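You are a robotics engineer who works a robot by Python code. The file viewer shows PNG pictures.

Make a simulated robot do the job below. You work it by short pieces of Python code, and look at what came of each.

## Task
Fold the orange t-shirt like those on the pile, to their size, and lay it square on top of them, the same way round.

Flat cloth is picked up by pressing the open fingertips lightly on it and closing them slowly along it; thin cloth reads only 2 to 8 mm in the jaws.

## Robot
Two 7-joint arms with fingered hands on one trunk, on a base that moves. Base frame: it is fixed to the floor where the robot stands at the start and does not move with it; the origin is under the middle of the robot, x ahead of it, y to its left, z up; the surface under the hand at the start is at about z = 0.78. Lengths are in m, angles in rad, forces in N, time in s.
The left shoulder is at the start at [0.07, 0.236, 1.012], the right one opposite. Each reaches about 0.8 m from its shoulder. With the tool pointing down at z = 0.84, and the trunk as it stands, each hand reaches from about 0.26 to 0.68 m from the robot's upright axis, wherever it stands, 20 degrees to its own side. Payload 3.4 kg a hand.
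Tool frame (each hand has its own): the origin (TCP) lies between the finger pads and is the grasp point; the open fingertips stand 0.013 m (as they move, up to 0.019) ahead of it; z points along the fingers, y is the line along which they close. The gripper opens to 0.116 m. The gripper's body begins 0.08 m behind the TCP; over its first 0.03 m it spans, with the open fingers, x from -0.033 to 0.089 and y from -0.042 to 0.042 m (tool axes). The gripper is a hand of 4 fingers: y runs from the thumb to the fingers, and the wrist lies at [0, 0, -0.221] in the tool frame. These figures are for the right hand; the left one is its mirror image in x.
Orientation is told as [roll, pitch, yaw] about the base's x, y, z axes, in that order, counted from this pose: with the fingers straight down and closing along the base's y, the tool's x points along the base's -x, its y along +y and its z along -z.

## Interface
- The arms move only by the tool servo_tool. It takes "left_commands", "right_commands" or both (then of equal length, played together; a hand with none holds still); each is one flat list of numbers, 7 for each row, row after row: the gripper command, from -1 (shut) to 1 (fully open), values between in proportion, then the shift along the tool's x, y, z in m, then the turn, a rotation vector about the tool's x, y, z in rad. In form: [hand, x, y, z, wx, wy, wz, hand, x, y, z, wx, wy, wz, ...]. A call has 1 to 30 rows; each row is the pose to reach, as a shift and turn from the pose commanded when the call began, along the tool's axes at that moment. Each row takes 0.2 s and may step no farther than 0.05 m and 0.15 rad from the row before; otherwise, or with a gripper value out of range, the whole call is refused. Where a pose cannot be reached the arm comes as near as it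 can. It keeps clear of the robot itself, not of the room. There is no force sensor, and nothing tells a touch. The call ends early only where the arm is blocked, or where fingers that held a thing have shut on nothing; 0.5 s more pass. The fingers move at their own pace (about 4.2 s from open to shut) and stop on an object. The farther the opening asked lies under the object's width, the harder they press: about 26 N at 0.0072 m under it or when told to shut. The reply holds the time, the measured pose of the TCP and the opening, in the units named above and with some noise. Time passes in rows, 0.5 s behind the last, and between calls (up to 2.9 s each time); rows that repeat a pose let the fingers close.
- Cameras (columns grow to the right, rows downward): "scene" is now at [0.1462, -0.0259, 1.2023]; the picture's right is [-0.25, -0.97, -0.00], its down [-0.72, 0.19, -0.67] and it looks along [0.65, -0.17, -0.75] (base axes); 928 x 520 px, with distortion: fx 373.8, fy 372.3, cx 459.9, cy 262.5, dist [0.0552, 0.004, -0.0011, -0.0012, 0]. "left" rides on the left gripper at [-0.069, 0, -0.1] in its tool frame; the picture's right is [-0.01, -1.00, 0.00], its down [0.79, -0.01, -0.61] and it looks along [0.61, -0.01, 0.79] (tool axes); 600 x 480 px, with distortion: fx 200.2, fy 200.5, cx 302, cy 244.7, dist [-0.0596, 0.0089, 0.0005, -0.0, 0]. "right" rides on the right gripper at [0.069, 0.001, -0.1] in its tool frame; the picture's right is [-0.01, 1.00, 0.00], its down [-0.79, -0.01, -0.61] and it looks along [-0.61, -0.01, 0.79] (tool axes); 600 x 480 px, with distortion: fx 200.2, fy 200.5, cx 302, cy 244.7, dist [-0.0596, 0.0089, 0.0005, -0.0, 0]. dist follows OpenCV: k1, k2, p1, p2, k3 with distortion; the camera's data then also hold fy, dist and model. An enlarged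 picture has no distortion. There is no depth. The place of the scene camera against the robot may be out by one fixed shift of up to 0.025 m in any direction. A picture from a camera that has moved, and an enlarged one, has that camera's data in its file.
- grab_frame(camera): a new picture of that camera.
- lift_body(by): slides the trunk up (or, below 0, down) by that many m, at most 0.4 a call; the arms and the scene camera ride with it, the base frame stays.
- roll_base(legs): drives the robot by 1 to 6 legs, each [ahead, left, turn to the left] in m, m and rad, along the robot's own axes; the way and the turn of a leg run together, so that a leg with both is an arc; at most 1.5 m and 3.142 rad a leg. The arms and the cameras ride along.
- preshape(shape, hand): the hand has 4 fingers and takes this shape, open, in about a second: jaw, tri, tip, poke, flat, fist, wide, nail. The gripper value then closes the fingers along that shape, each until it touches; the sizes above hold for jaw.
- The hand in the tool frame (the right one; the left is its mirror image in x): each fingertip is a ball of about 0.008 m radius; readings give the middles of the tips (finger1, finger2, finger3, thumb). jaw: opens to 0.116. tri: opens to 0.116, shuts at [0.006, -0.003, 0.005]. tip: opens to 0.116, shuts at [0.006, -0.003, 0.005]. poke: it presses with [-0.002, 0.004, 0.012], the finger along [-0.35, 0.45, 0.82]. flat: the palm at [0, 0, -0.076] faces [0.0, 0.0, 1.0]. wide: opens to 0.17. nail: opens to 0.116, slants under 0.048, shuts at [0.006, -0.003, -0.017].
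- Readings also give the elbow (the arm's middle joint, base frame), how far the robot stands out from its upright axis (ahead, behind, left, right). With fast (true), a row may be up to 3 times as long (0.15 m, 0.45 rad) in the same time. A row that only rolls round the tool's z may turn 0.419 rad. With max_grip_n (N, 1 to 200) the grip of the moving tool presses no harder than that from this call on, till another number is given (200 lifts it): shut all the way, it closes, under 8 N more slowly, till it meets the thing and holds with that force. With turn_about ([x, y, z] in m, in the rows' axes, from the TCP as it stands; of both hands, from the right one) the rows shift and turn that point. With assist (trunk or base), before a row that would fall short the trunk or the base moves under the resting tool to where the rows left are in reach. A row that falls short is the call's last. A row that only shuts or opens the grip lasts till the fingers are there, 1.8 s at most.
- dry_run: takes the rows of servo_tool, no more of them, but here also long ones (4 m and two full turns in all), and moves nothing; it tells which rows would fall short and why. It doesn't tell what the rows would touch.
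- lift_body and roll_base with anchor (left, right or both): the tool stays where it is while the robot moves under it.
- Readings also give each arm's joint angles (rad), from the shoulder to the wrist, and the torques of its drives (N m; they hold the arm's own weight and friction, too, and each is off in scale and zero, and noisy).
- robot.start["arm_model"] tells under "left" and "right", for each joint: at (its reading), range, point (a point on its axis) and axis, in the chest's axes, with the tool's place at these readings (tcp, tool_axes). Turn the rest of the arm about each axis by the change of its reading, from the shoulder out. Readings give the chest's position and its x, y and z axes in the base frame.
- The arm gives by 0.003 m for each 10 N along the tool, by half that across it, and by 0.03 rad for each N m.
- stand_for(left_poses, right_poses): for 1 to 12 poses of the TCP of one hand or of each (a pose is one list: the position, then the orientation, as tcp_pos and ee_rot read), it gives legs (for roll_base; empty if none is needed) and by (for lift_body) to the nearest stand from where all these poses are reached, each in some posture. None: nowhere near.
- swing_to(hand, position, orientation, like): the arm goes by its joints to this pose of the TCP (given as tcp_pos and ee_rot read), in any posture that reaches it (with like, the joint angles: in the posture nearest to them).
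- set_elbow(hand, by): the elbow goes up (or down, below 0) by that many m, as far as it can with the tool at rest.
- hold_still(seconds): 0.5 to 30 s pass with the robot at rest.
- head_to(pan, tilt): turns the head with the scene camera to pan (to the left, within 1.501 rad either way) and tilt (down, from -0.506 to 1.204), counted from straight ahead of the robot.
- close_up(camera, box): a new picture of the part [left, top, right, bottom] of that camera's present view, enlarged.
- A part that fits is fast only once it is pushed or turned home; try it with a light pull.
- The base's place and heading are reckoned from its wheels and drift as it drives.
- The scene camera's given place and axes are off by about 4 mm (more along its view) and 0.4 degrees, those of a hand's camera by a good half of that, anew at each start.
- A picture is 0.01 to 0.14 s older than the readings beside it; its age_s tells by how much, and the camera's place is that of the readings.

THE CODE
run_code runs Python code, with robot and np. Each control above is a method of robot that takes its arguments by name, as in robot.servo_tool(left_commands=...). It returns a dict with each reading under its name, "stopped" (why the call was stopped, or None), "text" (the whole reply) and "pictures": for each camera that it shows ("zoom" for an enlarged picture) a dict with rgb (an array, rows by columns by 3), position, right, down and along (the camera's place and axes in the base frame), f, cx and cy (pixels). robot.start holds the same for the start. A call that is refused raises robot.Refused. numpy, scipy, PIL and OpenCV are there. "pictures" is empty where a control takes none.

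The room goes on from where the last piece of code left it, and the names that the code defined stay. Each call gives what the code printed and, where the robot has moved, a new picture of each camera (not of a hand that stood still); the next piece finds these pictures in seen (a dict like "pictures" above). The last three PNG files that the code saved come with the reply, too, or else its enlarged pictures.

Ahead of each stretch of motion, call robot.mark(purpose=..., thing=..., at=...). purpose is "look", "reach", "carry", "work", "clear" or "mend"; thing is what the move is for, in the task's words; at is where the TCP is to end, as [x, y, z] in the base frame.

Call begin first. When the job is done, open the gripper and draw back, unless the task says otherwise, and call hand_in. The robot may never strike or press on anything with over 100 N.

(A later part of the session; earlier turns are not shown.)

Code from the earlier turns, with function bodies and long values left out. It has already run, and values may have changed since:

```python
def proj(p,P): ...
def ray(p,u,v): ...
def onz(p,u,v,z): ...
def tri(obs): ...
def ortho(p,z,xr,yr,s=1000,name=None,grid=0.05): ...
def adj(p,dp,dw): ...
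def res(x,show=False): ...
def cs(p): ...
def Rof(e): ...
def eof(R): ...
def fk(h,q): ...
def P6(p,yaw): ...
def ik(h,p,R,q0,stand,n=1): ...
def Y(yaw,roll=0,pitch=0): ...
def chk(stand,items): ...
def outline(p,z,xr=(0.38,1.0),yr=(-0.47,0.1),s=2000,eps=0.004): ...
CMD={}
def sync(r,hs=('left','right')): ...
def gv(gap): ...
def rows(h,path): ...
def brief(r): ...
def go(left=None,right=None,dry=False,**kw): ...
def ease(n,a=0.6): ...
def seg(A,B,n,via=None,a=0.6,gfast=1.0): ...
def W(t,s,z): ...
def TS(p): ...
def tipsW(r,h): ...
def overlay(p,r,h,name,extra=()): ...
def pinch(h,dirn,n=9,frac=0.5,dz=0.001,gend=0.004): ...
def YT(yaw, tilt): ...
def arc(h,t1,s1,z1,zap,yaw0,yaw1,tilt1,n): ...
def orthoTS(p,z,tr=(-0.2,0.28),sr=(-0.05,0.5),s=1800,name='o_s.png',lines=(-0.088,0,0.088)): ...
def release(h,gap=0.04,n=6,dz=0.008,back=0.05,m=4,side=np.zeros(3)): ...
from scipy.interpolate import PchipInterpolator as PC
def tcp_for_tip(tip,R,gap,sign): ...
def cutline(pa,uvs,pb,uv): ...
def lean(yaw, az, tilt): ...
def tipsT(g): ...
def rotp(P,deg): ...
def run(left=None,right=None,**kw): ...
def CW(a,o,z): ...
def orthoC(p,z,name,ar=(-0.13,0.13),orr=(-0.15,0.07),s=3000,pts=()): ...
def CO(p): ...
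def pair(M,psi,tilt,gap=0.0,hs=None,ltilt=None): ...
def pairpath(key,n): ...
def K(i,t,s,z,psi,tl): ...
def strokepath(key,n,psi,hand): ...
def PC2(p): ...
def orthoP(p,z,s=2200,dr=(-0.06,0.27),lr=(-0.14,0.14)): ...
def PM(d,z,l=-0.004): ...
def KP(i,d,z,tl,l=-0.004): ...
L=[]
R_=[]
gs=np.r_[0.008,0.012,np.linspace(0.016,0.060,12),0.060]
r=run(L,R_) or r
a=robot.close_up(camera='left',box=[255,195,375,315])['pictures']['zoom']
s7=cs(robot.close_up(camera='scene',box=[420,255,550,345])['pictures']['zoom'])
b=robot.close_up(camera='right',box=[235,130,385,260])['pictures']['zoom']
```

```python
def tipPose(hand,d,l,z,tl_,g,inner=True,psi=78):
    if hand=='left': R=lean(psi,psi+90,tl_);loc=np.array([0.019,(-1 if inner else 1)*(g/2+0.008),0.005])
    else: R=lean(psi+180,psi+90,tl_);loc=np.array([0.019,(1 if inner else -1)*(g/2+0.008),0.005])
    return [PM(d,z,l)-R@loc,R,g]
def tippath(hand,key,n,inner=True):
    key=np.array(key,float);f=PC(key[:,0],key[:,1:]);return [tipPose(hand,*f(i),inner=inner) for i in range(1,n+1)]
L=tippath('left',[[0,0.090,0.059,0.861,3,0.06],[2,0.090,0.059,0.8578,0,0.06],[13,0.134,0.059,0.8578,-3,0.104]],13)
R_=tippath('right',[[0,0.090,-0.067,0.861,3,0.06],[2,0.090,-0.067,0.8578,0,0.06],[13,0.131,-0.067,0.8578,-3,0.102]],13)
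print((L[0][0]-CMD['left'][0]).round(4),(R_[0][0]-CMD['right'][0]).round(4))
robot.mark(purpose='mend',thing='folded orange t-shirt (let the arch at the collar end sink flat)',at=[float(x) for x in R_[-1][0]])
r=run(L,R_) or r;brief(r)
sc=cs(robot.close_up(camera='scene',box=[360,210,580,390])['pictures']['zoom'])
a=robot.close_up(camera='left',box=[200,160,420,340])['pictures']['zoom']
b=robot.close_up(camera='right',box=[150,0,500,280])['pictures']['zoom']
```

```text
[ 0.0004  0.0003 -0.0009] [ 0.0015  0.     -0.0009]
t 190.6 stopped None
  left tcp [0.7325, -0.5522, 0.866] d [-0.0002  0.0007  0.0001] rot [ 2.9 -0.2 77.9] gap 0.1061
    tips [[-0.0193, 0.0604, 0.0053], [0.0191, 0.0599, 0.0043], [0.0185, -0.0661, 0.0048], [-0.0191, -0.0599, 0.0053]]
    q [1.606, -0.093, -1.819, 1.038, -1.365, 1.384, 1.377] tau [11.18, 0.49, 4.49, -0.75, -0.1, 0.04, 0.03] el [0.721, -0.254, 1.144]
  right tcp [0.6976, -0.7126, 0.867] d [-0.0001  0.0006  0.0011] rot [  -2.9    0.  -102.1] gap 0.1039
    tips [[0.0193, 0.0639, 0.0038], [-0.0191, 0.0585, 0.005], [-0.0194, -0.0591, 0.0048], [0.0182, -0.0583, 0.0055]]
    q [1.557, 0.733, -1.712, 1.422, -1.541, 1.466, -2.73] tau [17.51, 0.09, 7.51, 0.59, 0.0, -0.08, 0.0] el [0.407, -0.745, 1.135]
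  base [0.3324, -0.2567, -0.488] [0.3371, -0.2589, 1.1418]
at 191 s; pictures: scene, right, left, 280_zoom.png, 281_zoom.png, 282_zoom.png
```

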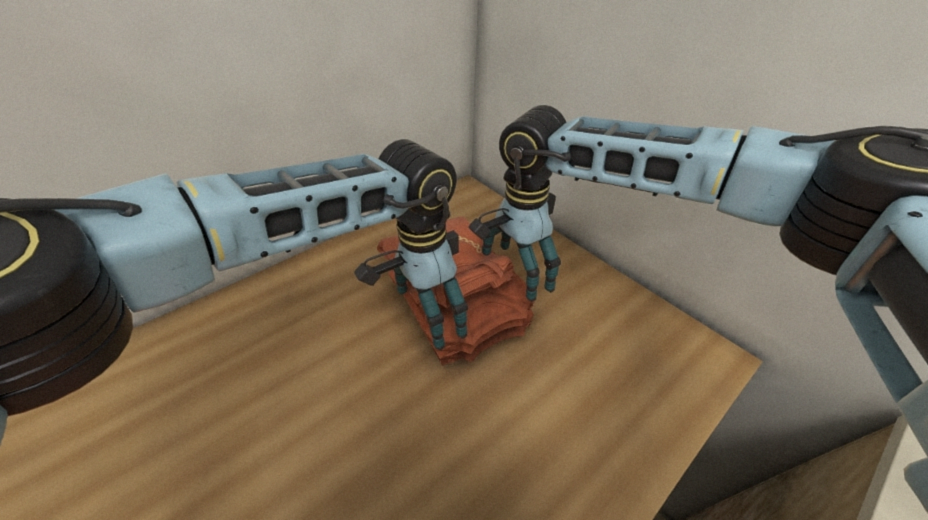

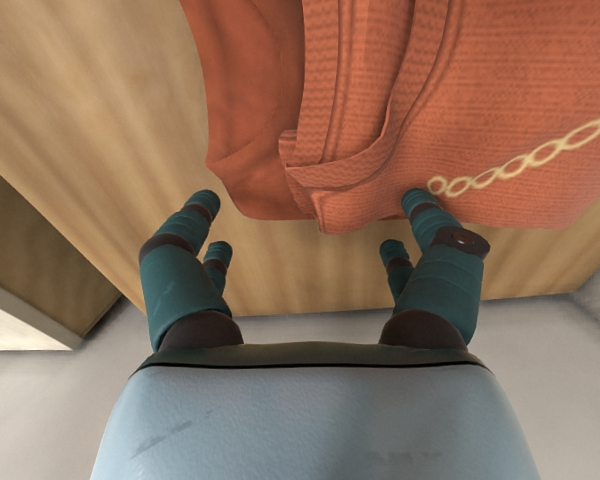

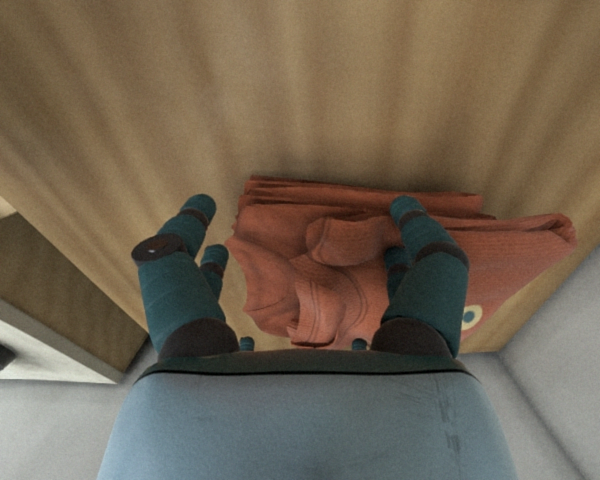

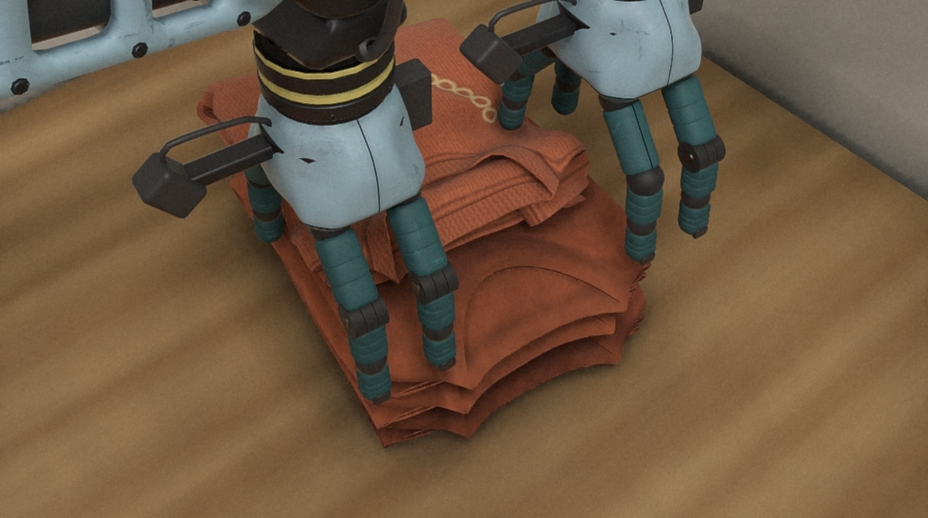

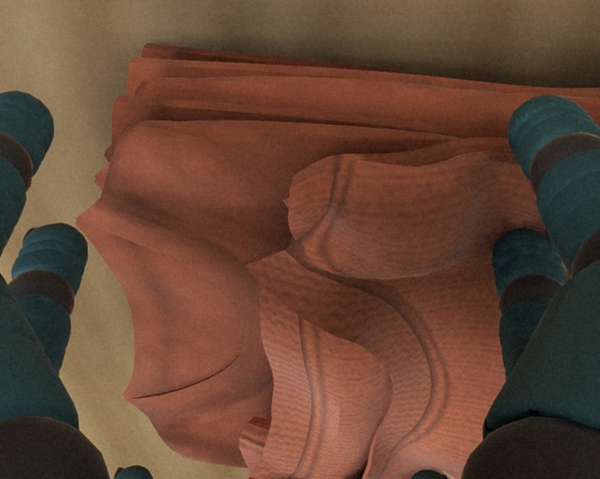

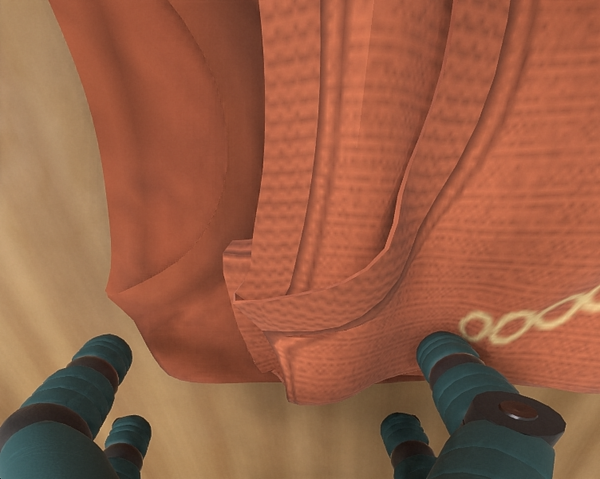

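```python
print(CMD)
from PIL import Image
g=robot.grab_frame(camera='scene')['pictures']['scene']
Image.fromarray(g['rgb']).save('s.png')
gl=robot.grab_frame(camera='left')['pictures']['left']
gr=robot.grab_frame(camera='right')['pictures']['right']
Image.fromarray(np.hstack([gl['rgb'],gr['rgb']])).save('lr.png')
Image.fromarray(orthoP(cs(g),0.85)).save('o.png')
```

```text
{'left': [array([ 0.73267048, -0.55291174,  0.86593331]), array([[-2.07911691e-01, -9.76807083e-01, -5.11922900e-02],
       [-9.78147601e-01,  2.07626755e-01,  1.08812572e-02],
       [ 6.61734606e-18,  5.23359562e-02, -9.98629535e-01]]), np.float64(0.104)], 'right': [array([ 0.69768651, -0.71316139,  0.86588097]), array([[ 2.07911691e-01,  9.76807083e-01, -5.11922900e-02],
       [ 9.78147601e-01, -2.07626755e-01,  1.08812572e-02],
       [-2.39645808e-17, -5.23359562e-02, -9.98629535e-01]]), np.float64(0.102)]}
at 191 s; pictures: s.png, lr.png, o.png
```

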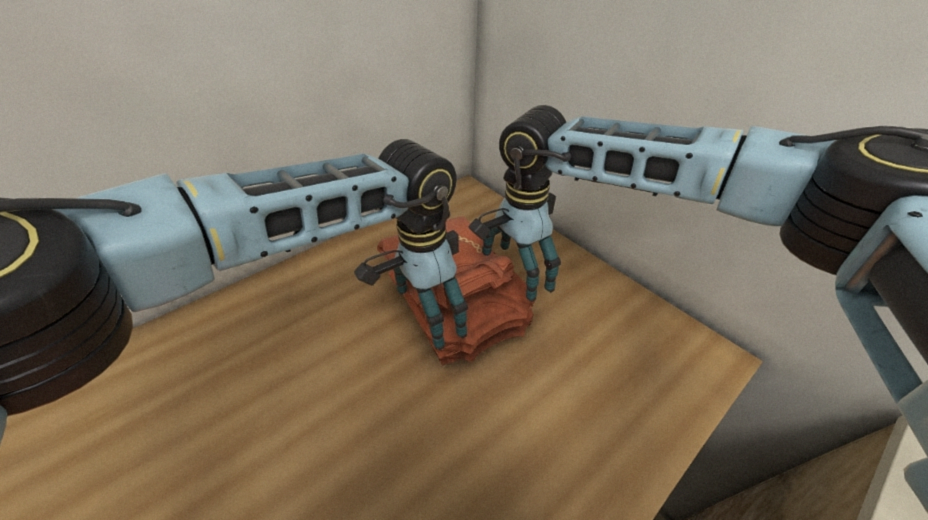

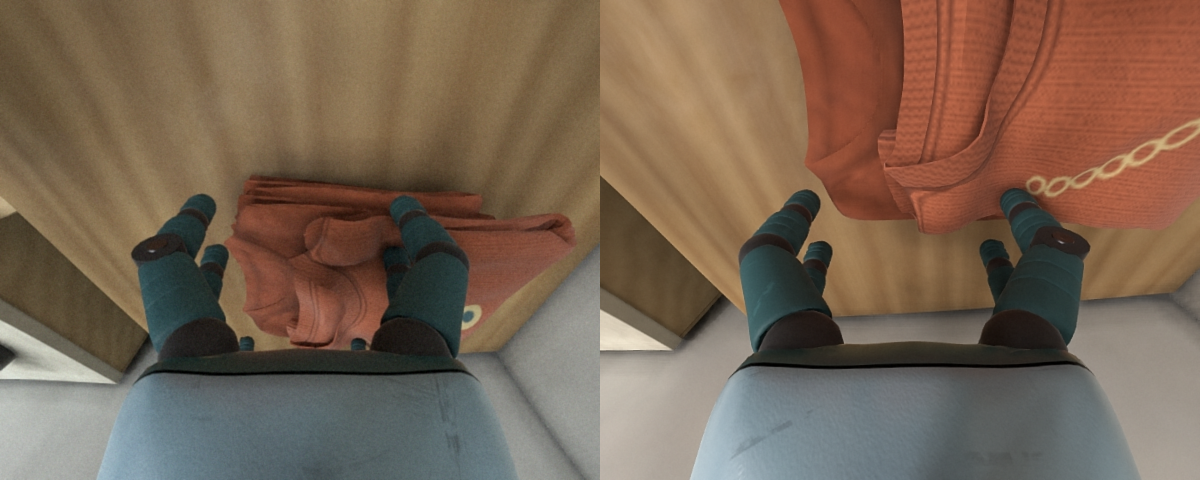

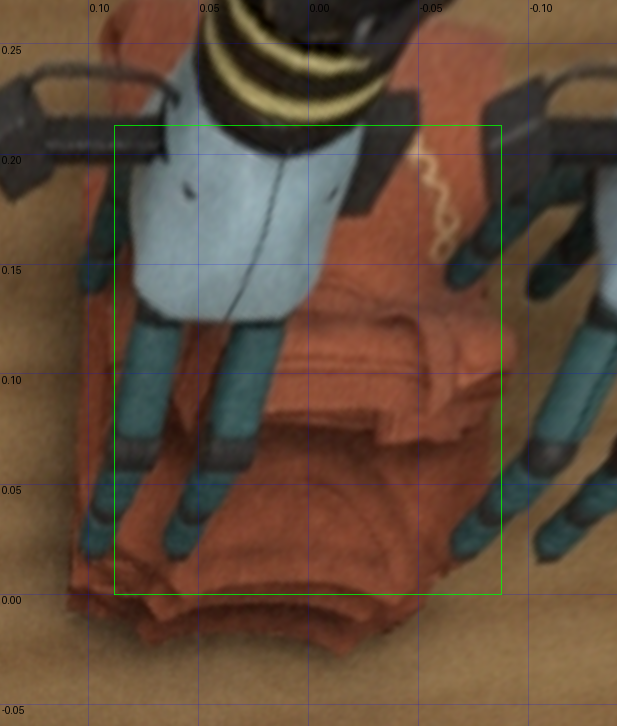

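```python
z1=robot.close_up(camera='scene',box=[370,205,570,375])['pictures']['zoom'];Image.fromarray(z1['rgb']).save('a.png')
z2=robot.close_up(camera='left',box=[200,150,480,370])['pictures']['zoom'];Image.fromarray(z2['rgb']).save('b.png')
z3=robot.close_up(camera='right',box=[170,0,520,280])['pictures']['zoom'];Image.fromarray(z3['rgb']).save('c.png')
print(z1['rgb'].shape,z2['rgb'].shape,z3['rgb'].shape)
```

```text
(518, 928, 3) (479, 600, 3) (479, 600, 3)
at 191 s; pictures: a.png, b.png, c.png
```

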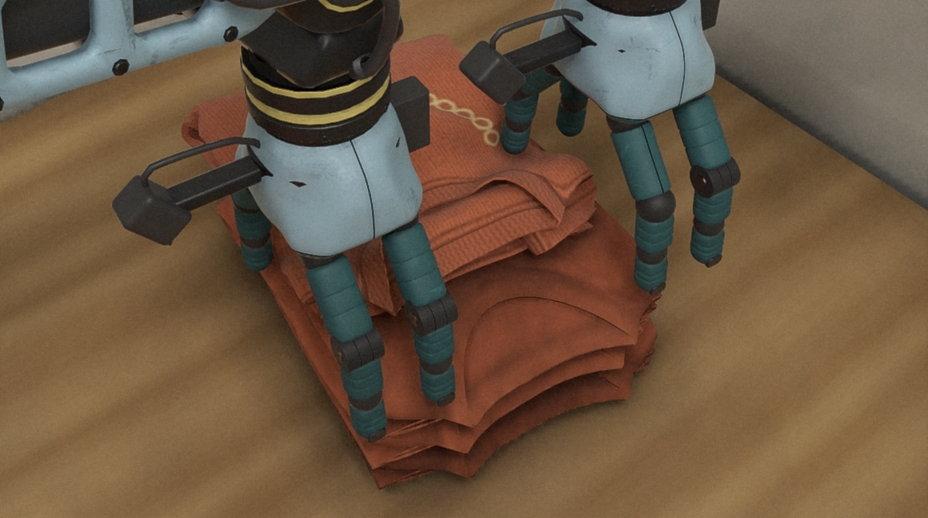

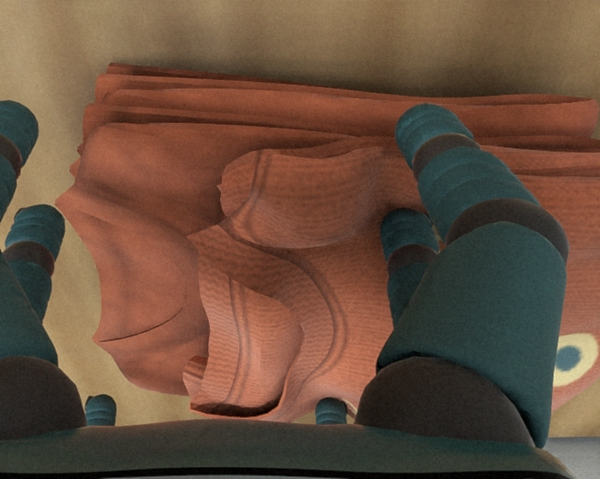

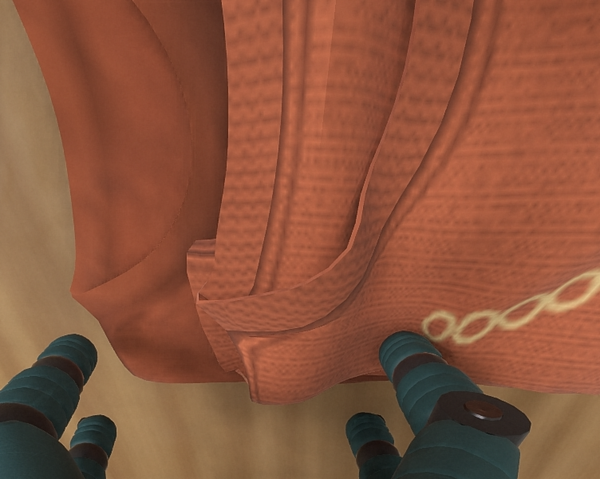

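```python
S=cs(z1)
def show(n,obs):
    X,e=tri(obs);print(n,PC2(X).round(3),round(X[2],3),e)
show('collar tip R',[(S,560,226),(z3,198,298)])
show('shoulder R',[(S,597,200),(z3,252,402)])
show('hem foot R a',[(S,535,258),(z3,188,245)])
show('pile collar tip R',[(S,637,343),(z3,72,293),(z2,95,340)])
show('pile collar tip L',[(S,468,425),(z2,57,203)])
show('collar tip L',[(S,392,315),(z2,190,237)])
show('collar tip R via left',[(S,560,226),(z2,192,408)])
for uv in [(225,100),(227,200),(215,260)]:
    print('hem',uv,[ (round(b[0],1),PC2(b[1]).round(3),round(b[1][2],3)) for b in [cutline(S,[(440,280),(490,255),(530,236),(560,226)],z3,uv)]])
for uv in [(470,10),(430,110),(365,190),(360,240),(300,285)]:
    print('collar',uv,[ (round(b[0],1),PC2(b[1]).round(3),round(b[1][2],3)) for b in [cutline(S,[(420,212),(450,200),(478,186),(500,180),(530,195),(560,226)],z3,uv)]])
for uv in [(225,170),(220,200),(235,240),(290,248),(350,235),(260,150),(330,150)]:
    print('Lsh',uv,[(PC2(onz(z2,*uv,z)).round(3)) for z in (0.85,0.865,0.88)])
```

```text
collar tip R [ 0.064 -0.042] 0.87 [array([ 1.3, -0.5]), array([ 0.8, -2.4])]
shoulder R [ 0.082 -0.086] 0.854 [array([ 6.1, -6. ]), array([  0.1, -11.2])]
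hem foot R a [ 0.062 -0.028] 0.857 [array([ 5.4, -1. ]), array([ 3.6, -9.5])]
pile collar tip R [ 0.004 -0.051] 0.832 [array([ 0.4, -1.4]), array([-0.2, -0.1]), array([-0.4, -1.2])]
pile collar tip L [0.007 0.05 ] 0.836 [array([ 2.4, -3.9]), array([-1.8, -5.1])]
collar tip L [0.065 0.059] 0.865 [array([ 1.3, -3.5]), array([-2.3, -5. ])]
collar tip R via left [ 0.063 -0.041] 0.873 [array([-0. , -1.5]), array([-1. , -1.5])]
hem (225, 100) [(np.float64(2.6), array([0.073, 0.   ]), np.float64(0.863))]
hem (227, 200) [(np.float64(1.2), array([ 0.073, -0.019]), np.float64(0.862))]
hem (215, 260) [(np.float64(1.0), array([ 0.069, -0.034]), np.float64(0.866))]
collar (470, 10) [(np.float64(33.0), array([0.122, 0.011]), np.float64(0.86))]
collar (430, 110) [(np.float64(0.2), array([ 0.126, -0.001]), np.float64(0.85))]
collar (365, 190) [(np.float64(0.2), array([ 0.105, -0.017]), np.float64(0.878))]
collar (360, 240) [(np.float64(0.7), array([ 0.108, -0.028]), np.float64(0.872))]
collar (300, 285) [(np.float64(0.1), array([ 0.094, -0.04 ]), np.float64(0.87))]
Lsh (225, 170) [array([0.077, 0.074]), array([0.077, 0.084]), array([0.078, 0.093])]
Lsh (220, 200) [array([0.075, 0.062]), array([0.076, 0.073]), array([0.076, 0.084])]
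Lsh (235, 240) [array([0.081, 0.043]), array([0.081, 0.056]), array([0.081, 0.07 ])]
Lsh (290, 248) [array([0.103, 0.04 ]), array([0.1  , 0.054]), array([0.097, 0.068])]
Lsh (350, 235) [array([0.124, 0.047]), array([0.118, 0.06 ]), array([0.113, 0.073])]
Lsh (260, 150) [array([0.088, 0.082]), array([0.087, 0.091]), array([0.086, 0.099])]
Lsh (330, 150) [array([0.111, 0.083]), array([0.107, 0.091]), array([0.103, 0.1  ])]
at 191 s; pictures: none, as the robot has not moved
```

```python
def curtip(h,inner=True):
    p,R,g=CMD[h];s=(-1 if inner else 1) if h=='left' else (1 if inner else -1)
    X=p+R@np.array([0.019,s*(g/2+0.008),0.005]);return [*PC2(X),X[2]]
cl=curtip('left');cr=curtip('right');print(cl,cr)
L=tippath('left',[[0,*cl,-3,0.104],[2,cl[0],cl[1],0.872,-3,0.094],[5,0.136,0.063,0.892,-2,0.078],[11,0.142,0.069,0.895,0,0.044]],11)
R_=tippath('right',[[0,*cr,-3,0.102],[2,cr[0],cr[1],0.872,-3,0.092],[5,0.134,-0.065,0.892,-2,0.076],[11,0.140,-0.061,0.895,0,0.044]],11)
robot.mark(purpose='reach',thing='collar end of the orange t-shirt',at=[float(x) for x in L[-1][0]])
r=run(L,R_) or r
brief(r)
for h in('left','right'): print(h,[(PC2(t).round(3),round(t[2],3)) for t in tipsW(r,h)])
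z1=robot.close_up(camera='scene',box=[370,205,570,375])['pictures']['zoom'];Image.fromarray(z1['rgb']).save('a.png')
z2=robot.close_up(camera='left',box=[200,150,480,370])['pictures']['zoom'];Image.fromarray(z2['rgb']).save('b.png')
z3=robot.close_up(camera='right',box=[170,0,520,280])['pictures']['zoom'];Image.fromarray(z3['rgb']).save('c.png')
```

```text
[np.float64(0.13399999999999998), np.float64(0.058999999999999976), np.float64(0.8578)] [np.float64(0.13099999999999995), np.float64(-0.0670000000000001), np.float64(0.8578)]
t 193.6 stopped None
  left tcp [0.7719, -0.5505, 0.9002] d [0.0004 0.0004 0.0002] rot [ 0.2 -0.1 77.9] gap 0.0405
    tips [[-0.0181, 0.0257, 0.0038], [0.0189, 0.0248, 0.0042], [0.0188, -0.0269, 0.0038], [-0.0192, -0.0276, 0.0047]]
    q [1.662, -0.072, -1.798, 0.976, -1.363, 1.431, 1.3] tau [10.94, -0.32, 4.4, -1.71, -0.07, -0.07, -0.03] el [0.724, -0.249, 1.16]
  right tcp [0.7359, -0.7148, 0.9007] d [0.0002 0.0002 0.0007] rot [ 1.000e-01  1.000e-01 -1.021e+02] gap 0.0401
    tips [[0.0191, 0.0293, 0.0039], [-0.0193, 0.0265, 0.0041], [-0.0191, -0.0256, 0.0042], [0.0185, -0.0265, 0.0043]]
    q [1.599, 0.641, -1.67, 1.292, -1.529, 1.494, -2.77] tau [19.08, 0.04, 7.95, 0.59, -0.03, -0.19, 0.03] el [0.429, -0.732, 1.145]
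  base [0.3324, -0.2567, -0.488] [0.3379, -0.259, 1.1418]
left [(array([0.087, 0.107]), np.float64(0.897)), (array([0.087, 0.07 ]), np.float64(0.896)), (array([0.139, 0.07 ]), np.float64(0.896)), (array([0.14 , 0.108]), np.float64(0.895))]
right [(array([ 0.139, -0.061]), np.float64(0.897)), (array([ 0.136, -0.099]), np.float64(0.897)), (array([ 0.084, -0.098]), np.float64(0.896)), (array([ 0.084, -0.061]), np.float64(0.896))]
at 194 s; pictures: scene, right, left, a.png, b.png, c.png
```

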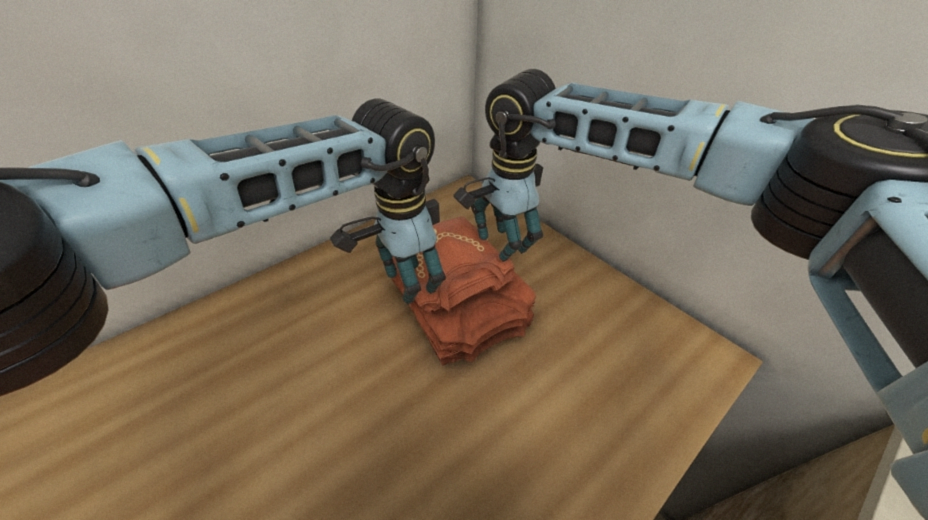

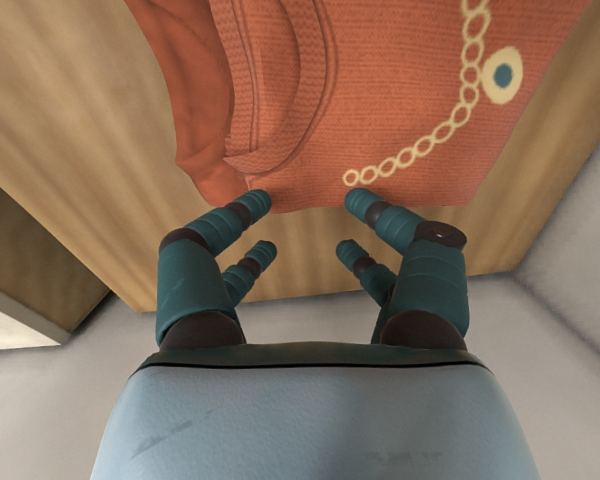

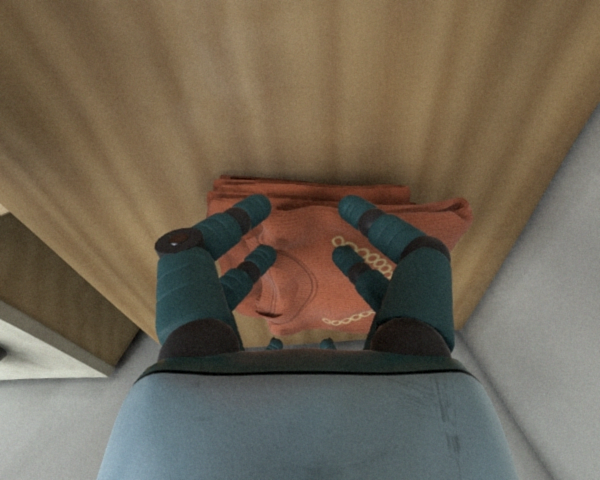

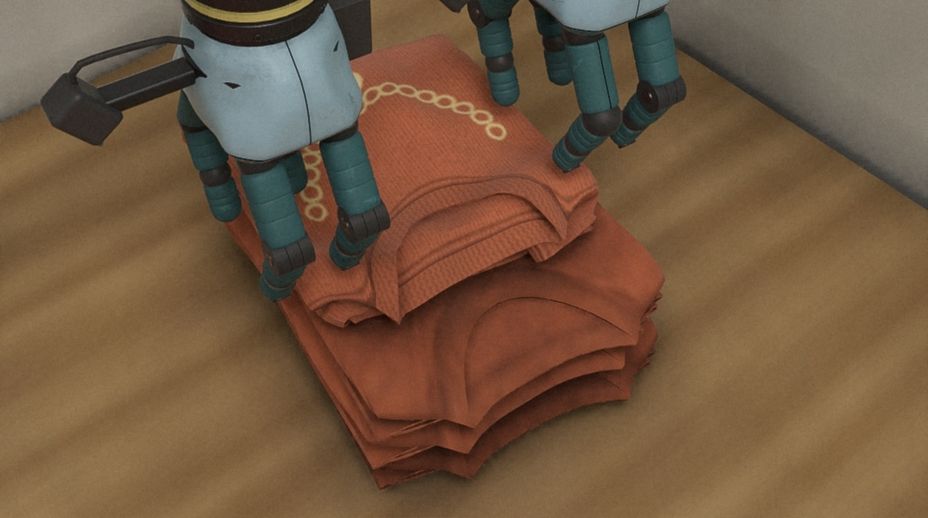

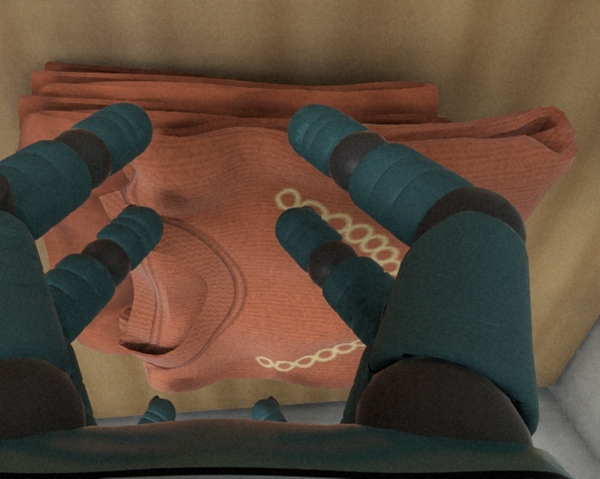

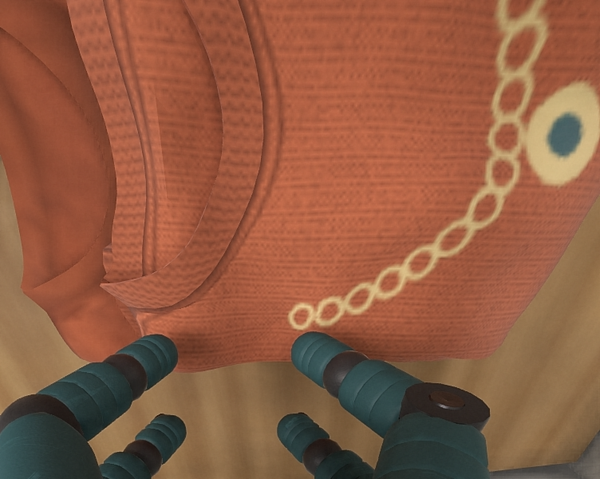

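```python
S=cs(z1)
show('collar tip R',[(S,562,237),(z3,101,285),(z2,120,340)])
show('collar tip L',[(S,399,323),(z2,100,198)])
show('shoulder R',[(S,598,190),(z2,150,385)])
show('necklace R',[(S,496,131),(z3,302,316),(z2,264,361)])
show('necklace L',[(S,316,212),(z2,288,198)])
show('fold corner R',[(S,441,35),(z3,497,353)])
show('pile collar tip R',[(S,637,343),(z3,23,289)])
for n,uv in [('foldL',(575,140)),('foldL2',(556,106)),('foldL3',(560,180)),('pileL far',(436,86)),('pileL far2',(448,120)),('edgeL',(400,140)),('edgeL',(250,127)),('pile edgeL',(250,118)),('pile near L',(24,115))]:
    print(n,[(PC2(onz(z2,*uv,z)).round(3)) for z in (0.825,0.835,0.845,0.855)])
for n,uv in [('foldR',(497,353)),('foldR',(540,290)),('foldR',(598,203)),('edgeR',(400,360)),('edgeR',(220,372)),('pileR',(85,360))]:
    print(n,[(PC2(onz(z3,*uv,z)).round(3)) for z in (0.825,0.835,0.845,0.855)])
for n,uv in [('shL',(305,303)),('shL',(340,326)),('shL',(375,305)),('pile shL',(378,418)),('pile shR',(663,280)),('shR',(597,205)),('shR',(545,262))]:
    print(n,[(PC2(onz(S,*uv,z)).round(3)) for z in (0.835,0.845,0.855,0.865)])
Image.fromarray(np.hstack([orthoP(S,0.85,s=2000,dr=(-0.03,0.29)),orthoP(cs(seen['scene']),0.84,s=2000,dr=(-0.03,0.29))])).save('o.png')
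```

```text
collar tip R [ 0.059 -0.041] 0.866 [array([2. , 1.3]), array([ 1. , -3.8]), array([0.8, 2.2])]
collar tip L [0.062 0.057] 0.86 [array([ 2.2, -3.4]), array([-1.5, -4.4])]
shoulder R [ 0.073 -0.073] 0.873 [array([ 0. , -0.5]), array([-0.2, -0.4])]
necklace R [ 0.141 -0.054] 0.87 [array([1.9, 0.5]), array([-1.4, -2.8]), array([2.6, 1.3])]
necklace L [0.141 0.062] 0.87 [array([ 0.4, -0.9]), array([-0.5, -1.1])]
fold corner R [ 0.241 -0.078] 0.862 [array([-0.5, -0.5]), array([-1.1,  0.2])]
pile collar tip R [ 0.004 -0.051] 0.832 [array([ 0.4, -0.3]), array([ 0.1, -0.5])]
foldL [array([0.285, 0.064]), array([0.275, 0.069]), array([0.266, 0.075]), array([0.256, 0.08 ])]
foldL2 [array([0.267, 0.081]), array([0.259, 0.086]), array([0.25, 0.09]), array([0.241, 0.094])]
foldL3 [array([0.29 , 0.041]), array([0.28 , 0.048]), array([0.27 , 0.054]), array([0.26 , 0.061])]
pileL far [array([0.21 , 0.091]), array([0.204, 0.094]), array([0.199, 0.098]), array([0.193, 0.102])]
pileL far2 [array([0.221, 0.074]), array([0.215, 0.079]), array([0.208, 0.084]), array([0.202, 0.089])]
edgeL [array([0.201, 0.064]), array([0.196, 0.069]), array([0.191, 0.075]), array([0.186, 0.08 ])]
edgeL [array([0.128, 0.071]), array([0.128, 0.076]), array([0.127, 0.081]), array([0.126, 0.085])]
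pile edgeL [array([0.128, 0.075]), array([0.127, 0.08 ]), array([0.126, 0.085]), array([0.126, 0.089])]
pile near L [array([0.023, 0.077]), array([0.028, 0.081]), array([0.033, 0.086]), array([0.038, 0.09 ])]
foldR [array([ 0.276, -0.096]), array([ 0.267, -0.091]), array([ 0.258, -0.086]), array([ 0.248, -0.081])]
foldR [array([ 0.281, -0.059]), array([ 0.271, -0.056]), array([ 0.261, -0.053]), array([ 0.252, -0.051])]
foldR [array([ 0.285, -0.02 ]), array([ 0.275, -0.02 ]), array([ 0.265, -0.019]), array([ 0.255, -0.019])]
edgeR [array([ 0.218, -0.099]), array([ 0.212, -0.094]), array([ 0.206, -0.089]), array([ 0.2  , -0.084])]
edgeR [array([ 0.105, -0.106]), array([ 0.106, -0.1  ]), array([ 0.106, -0.095]), array([ 0.106, -0.089])]
pileR [array([ 0.021, -0.096]), array([ 0.026, -0.091]), array([ 0.031, -0.086]), array([ 0.036, -0.081])]
shL [array([0.115, 0.085]), array([0.108, 0.088]), array([0.1  , 0.091]), array([0.093, 0.094])]
shL [array([0.092, 0.077]), array([0.085, 0.08 ]), array([0.078, 0.083]), array([0.071, 0.086])]
shL [array([0.094, 0.054]), array([0.088, 0.058]), array([0.081, 0.062]), array([0.074, 0.065])]
pile shL [array([0.033, 0.088]), array([0.028, 0.09 ]), array([0.022, 0.093]), array([0.017, 0.096])]
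pile shR [array([ 0.028, -0.087]), array([ 0.022, -0.081]), array([ 0.017, -0.074]), array([ 0.011, -0.068])]
shR [array([ 0.091, -0.091]), array([ 0.084, -0.084]), array([ 0.077, -0.078]), array([ 0.07 , -0.071])]
shR [array([ 0.072, -0.04 ]), array([ 0.065, -0.035]), array([ 0.059, -0.029]), array([ 0.052, -0.023])]
at 194 s; pictures: o.png
```

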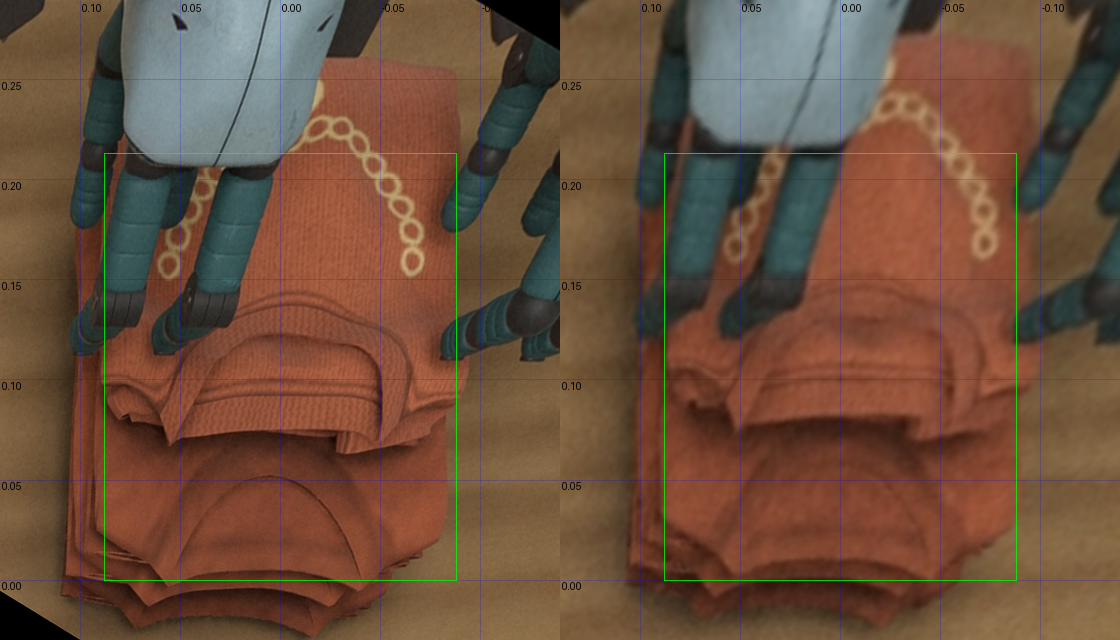

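```python
cl=curtip('left',False);cr=curtip('right',False);print(cl,cr)
L=tippath('left',[[0,*cl,0,0.044],[4,0.085,0.069,0.878,11,0.062],[7,0.086,0.069,0.861,15,0.07],[9,0.086,0.069,0.8575,15,0.07]],9,inner=False)
R_=tippath('right',[[0,*cr,0,0.044],[4,0.081,-0.060,0.878,11,0.062],[7,0.082,-0.059,0.861,15,0.07],[9,0.082,-0.059,0.8575,15,0.07]],9,inner=False)
robot.mark(purpose='reach',thing='shoulders of the orange t-shirt',at=[float(x) for x in L[-1][0]])
r=run(L,R_) or r
brief(r)
for h in('left','right'): print(h,[(PC2(t).round(3),round(t[2],4)) for t in tipsW(r,h)])
z1=robot.close_up(camera='scene',box=[370,205,570,375])['pictures']['zoom'];Image.fromarray(z1['rgb']).save('a.png')
z2=robot.close_up(camera='left',box=[200,150,480,370])['pictures']['zoom'];Image.fromarray(z2['rgb']).save('b.png')
z3=robot.close_up(camera='right',box=[170,0,520,280])['pictures']['zoom'];Image.fromarray(z3['rgb']).save('c.png')
```

```text
[np.float64(0.0820022846161497), np.float64(0.06952359212990249), np.float64(0.8950000000000001)] [np.float64(0.08000228461614967), np.float64(-0.060476407870097476), np.float64(0.8950000000000001)]
t 195.8 stopped None
  left tcp [0.7856, -0.5536, 0.8744] d [0.0003 0.0007 0.0009] rot [-14.8   0.   77.9] gap 0.0694
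    tips [[-0.0189, 0.0424, 0.005], [0.0191, 0.0439, 0.0054], [0.0192, -0.0437, 0.0042], [-0.0193, -0.0423, 0.0051]]
    q [1.696, -0.056, -1.925, 1.176, -1.578, 1.269, 1.527] tau [10.22, 1.03, 4.82, -1.62, -0.24, -0.04, -0.16] el [0.727, -0.244, 1.166]
  right tcp [0.7478, -0.7158, 0.8754] d [-0.0002  0.0003  0.0019] rot [ 1.510e+01  1.000e-01 -1.022e+02] gap 0.0694
    tips [[0.0192, 0.0427, 0.005], [-0.0191, 0.043, 0.0056], [-0.0191, -0.0425, 0.0045], [0.0191, -0.0429, 0.0052]]
    q [1.566, 0.791, -1.719, 1.538, -1.698, 1.185, -2.634] tau [14.54, -0.14, 6.99, 0.01, -0.07, -0.24, 0.0] el [0.392, -0.751, 1.137]
  base [0.3324, -0.2567, -0.488] [0.337, -0.2585, 1.1419]
left [(array([0.087, 0.108]), np.float64(0.8587)), (array([0.085, 0.07 ]), np.float64(0.858)), (array([0.17 , 0.069]), np.float64(0.8815)), (array([0.169, 0.107]), np.float64(0.8803))]
right [(array([ 0.165, -0.059]), np.float64(0.8818)), (array([ 0.165, -0.098]), np.float64(0.8812)), (array([ 0.082, -0.097]), np.float64(0.8599)), (array([ 0.082, -0.058]), np.float64(0.8592))]
at 196 s; pictures: scene, right, left, a.png, b.png, c.png
```

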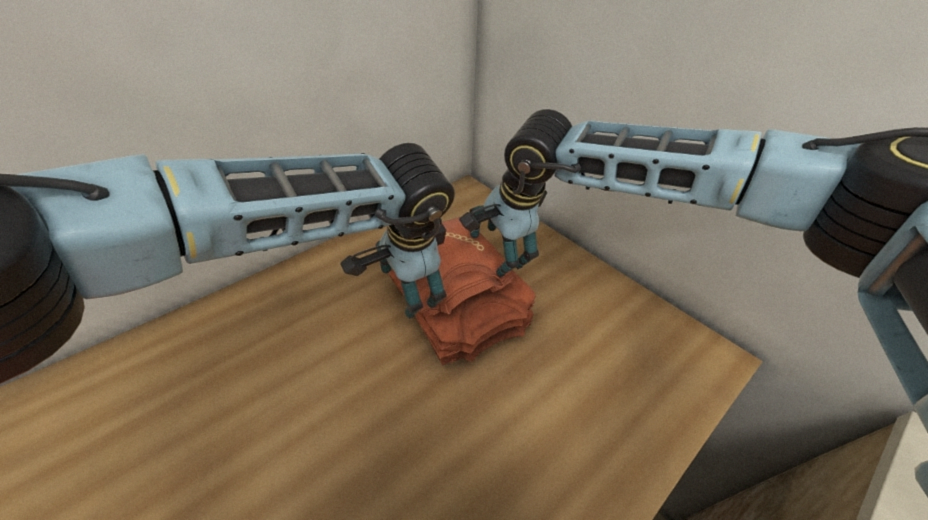

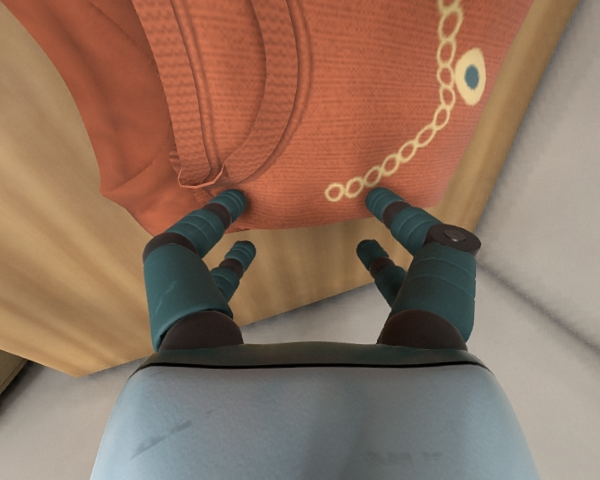

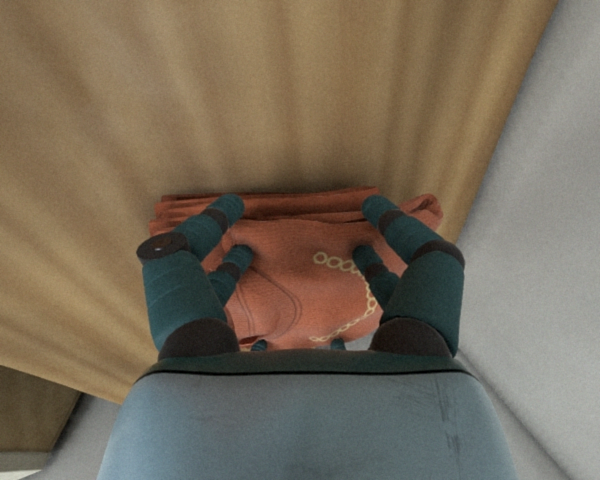

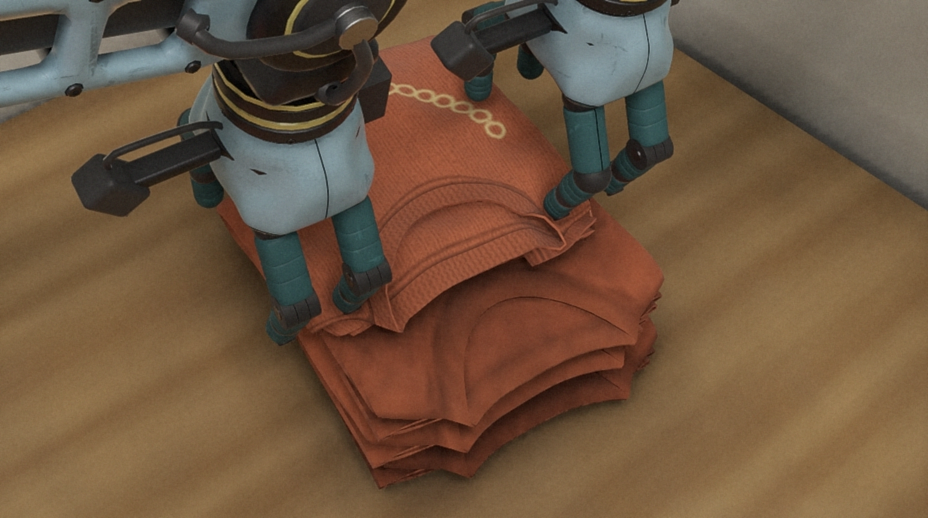

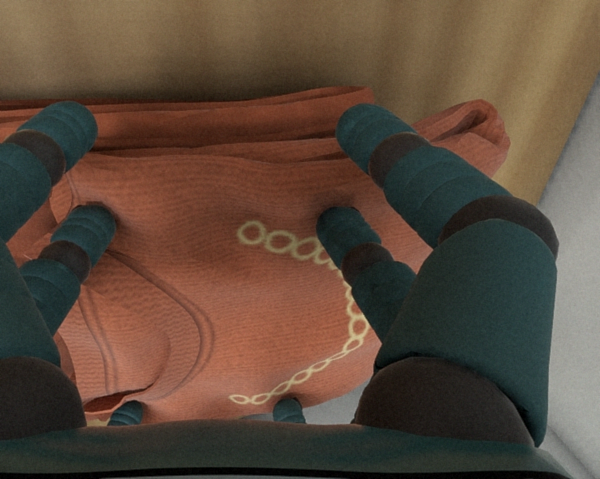

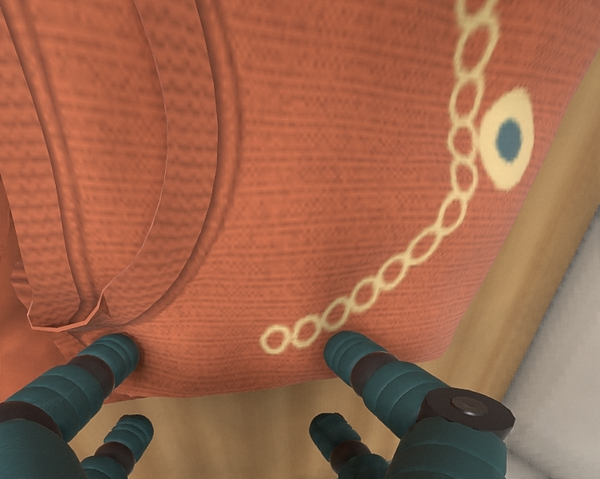

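```python
n=9;u=ease(n,0.6)
L=[tipPose('left',0.086-0.041*x,0.069-0.005*x,0.8575,15,0.07,inner=False) for x in u]
R_=[tipPose('right',0.082-0.041*x,-0.059-0.006*x,0.8575+0.0007*min(1,3*x),15,0.07,inner=False) for x in u]
robot.mark(purpose='work',thing='orange t-shirt, drawn square onto the pile',at=[float(x) for x in L[-1][0]])
r=run(L,R_) or r
brief(r)
for h in('left','right'): print(h,[(PC2(t).round(3),round(t[2],4)) for t in tipsW(r,h)])
z1=robot.close_up(camera='scene',box=[370,205,570,375])['pictures']['zoom'];Image.fromarray(z1['rgb']).save('a.png')
z2=robot.close_up(camera='left',box=[200,150,480,370])['pictures']['zoom'];Image.fromarray(z2['rgb']).save('b.png')
z3=robot.close_up(camera='right',box=[170,0,520,280])['pictures']['zoom'];Image.fromarray(z3['rgb']).save('c.png')
```

```text
t 198.2 stopped None
  left tcp [0.7443, -0.5505, 0.8737] d [0.0001 0.0005 0.0002] rot [-14.9   0.   77.9] gap 0.0695
    tips [[-0.0189, 0.0424, 0.005], [0.0191, 0.0439, 0.0054], [0.0192, -0.0437, 0.0042], [-0.0193, -0.0423, 0.0051]]
    q [1.738, -0.068, -1.941, 1.312, -1.576, 1.265, 1.669] tau [10.93, 1.04, 5.22, -1.66, -0.17, 0.08, 0.05] el [0.724, -0.246, 1.177]
  right tcp [0.7071, -0.7137, 0.8744] d [0.0005 0.0001 0.0002] rot [  15.2    0.  -102.2] gap 0.07
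    tips [[0.0192, 0.0427, 0.005], [-0.0191, 0.043, 0.0056], [-0.0191, -0.0425, 0.0045], [0.0182, -0.0419, 0.0046]]
    q [1.573, 0.935, -1.73, 1.737, -1.742, 1.185, -2.576] tau [15.11, 0.15, 8.51, 0.73, -0.05, -0.29, -0.01] el [0.354, -0.764, 1.138]
  base [0.3324, -0.2567, -0.488] [0.3371, -0.2592, 1.1419]
left [(array([0.046, 0.103]), np.float64(0.858)), (array([0.044, 0.065]), np.float64(0.8572)), (array([0.129, 0.064]), np.float64(0.8809)), (array([0.128, 0.102]), np.float64(0.8796))]
right [(array([ 0.124, -0.065]), np.float64(0.8808)), (array([ 0.124, -0.104]), np.float64(0.8803)), (array([ 0.041, -0.103]), np.float64(0.8589)), (array([ 0.043, -0.065]), np.float64(0.859))]
at 198 s; pictures: scene, right, left, a.png, b.png, c.png
```

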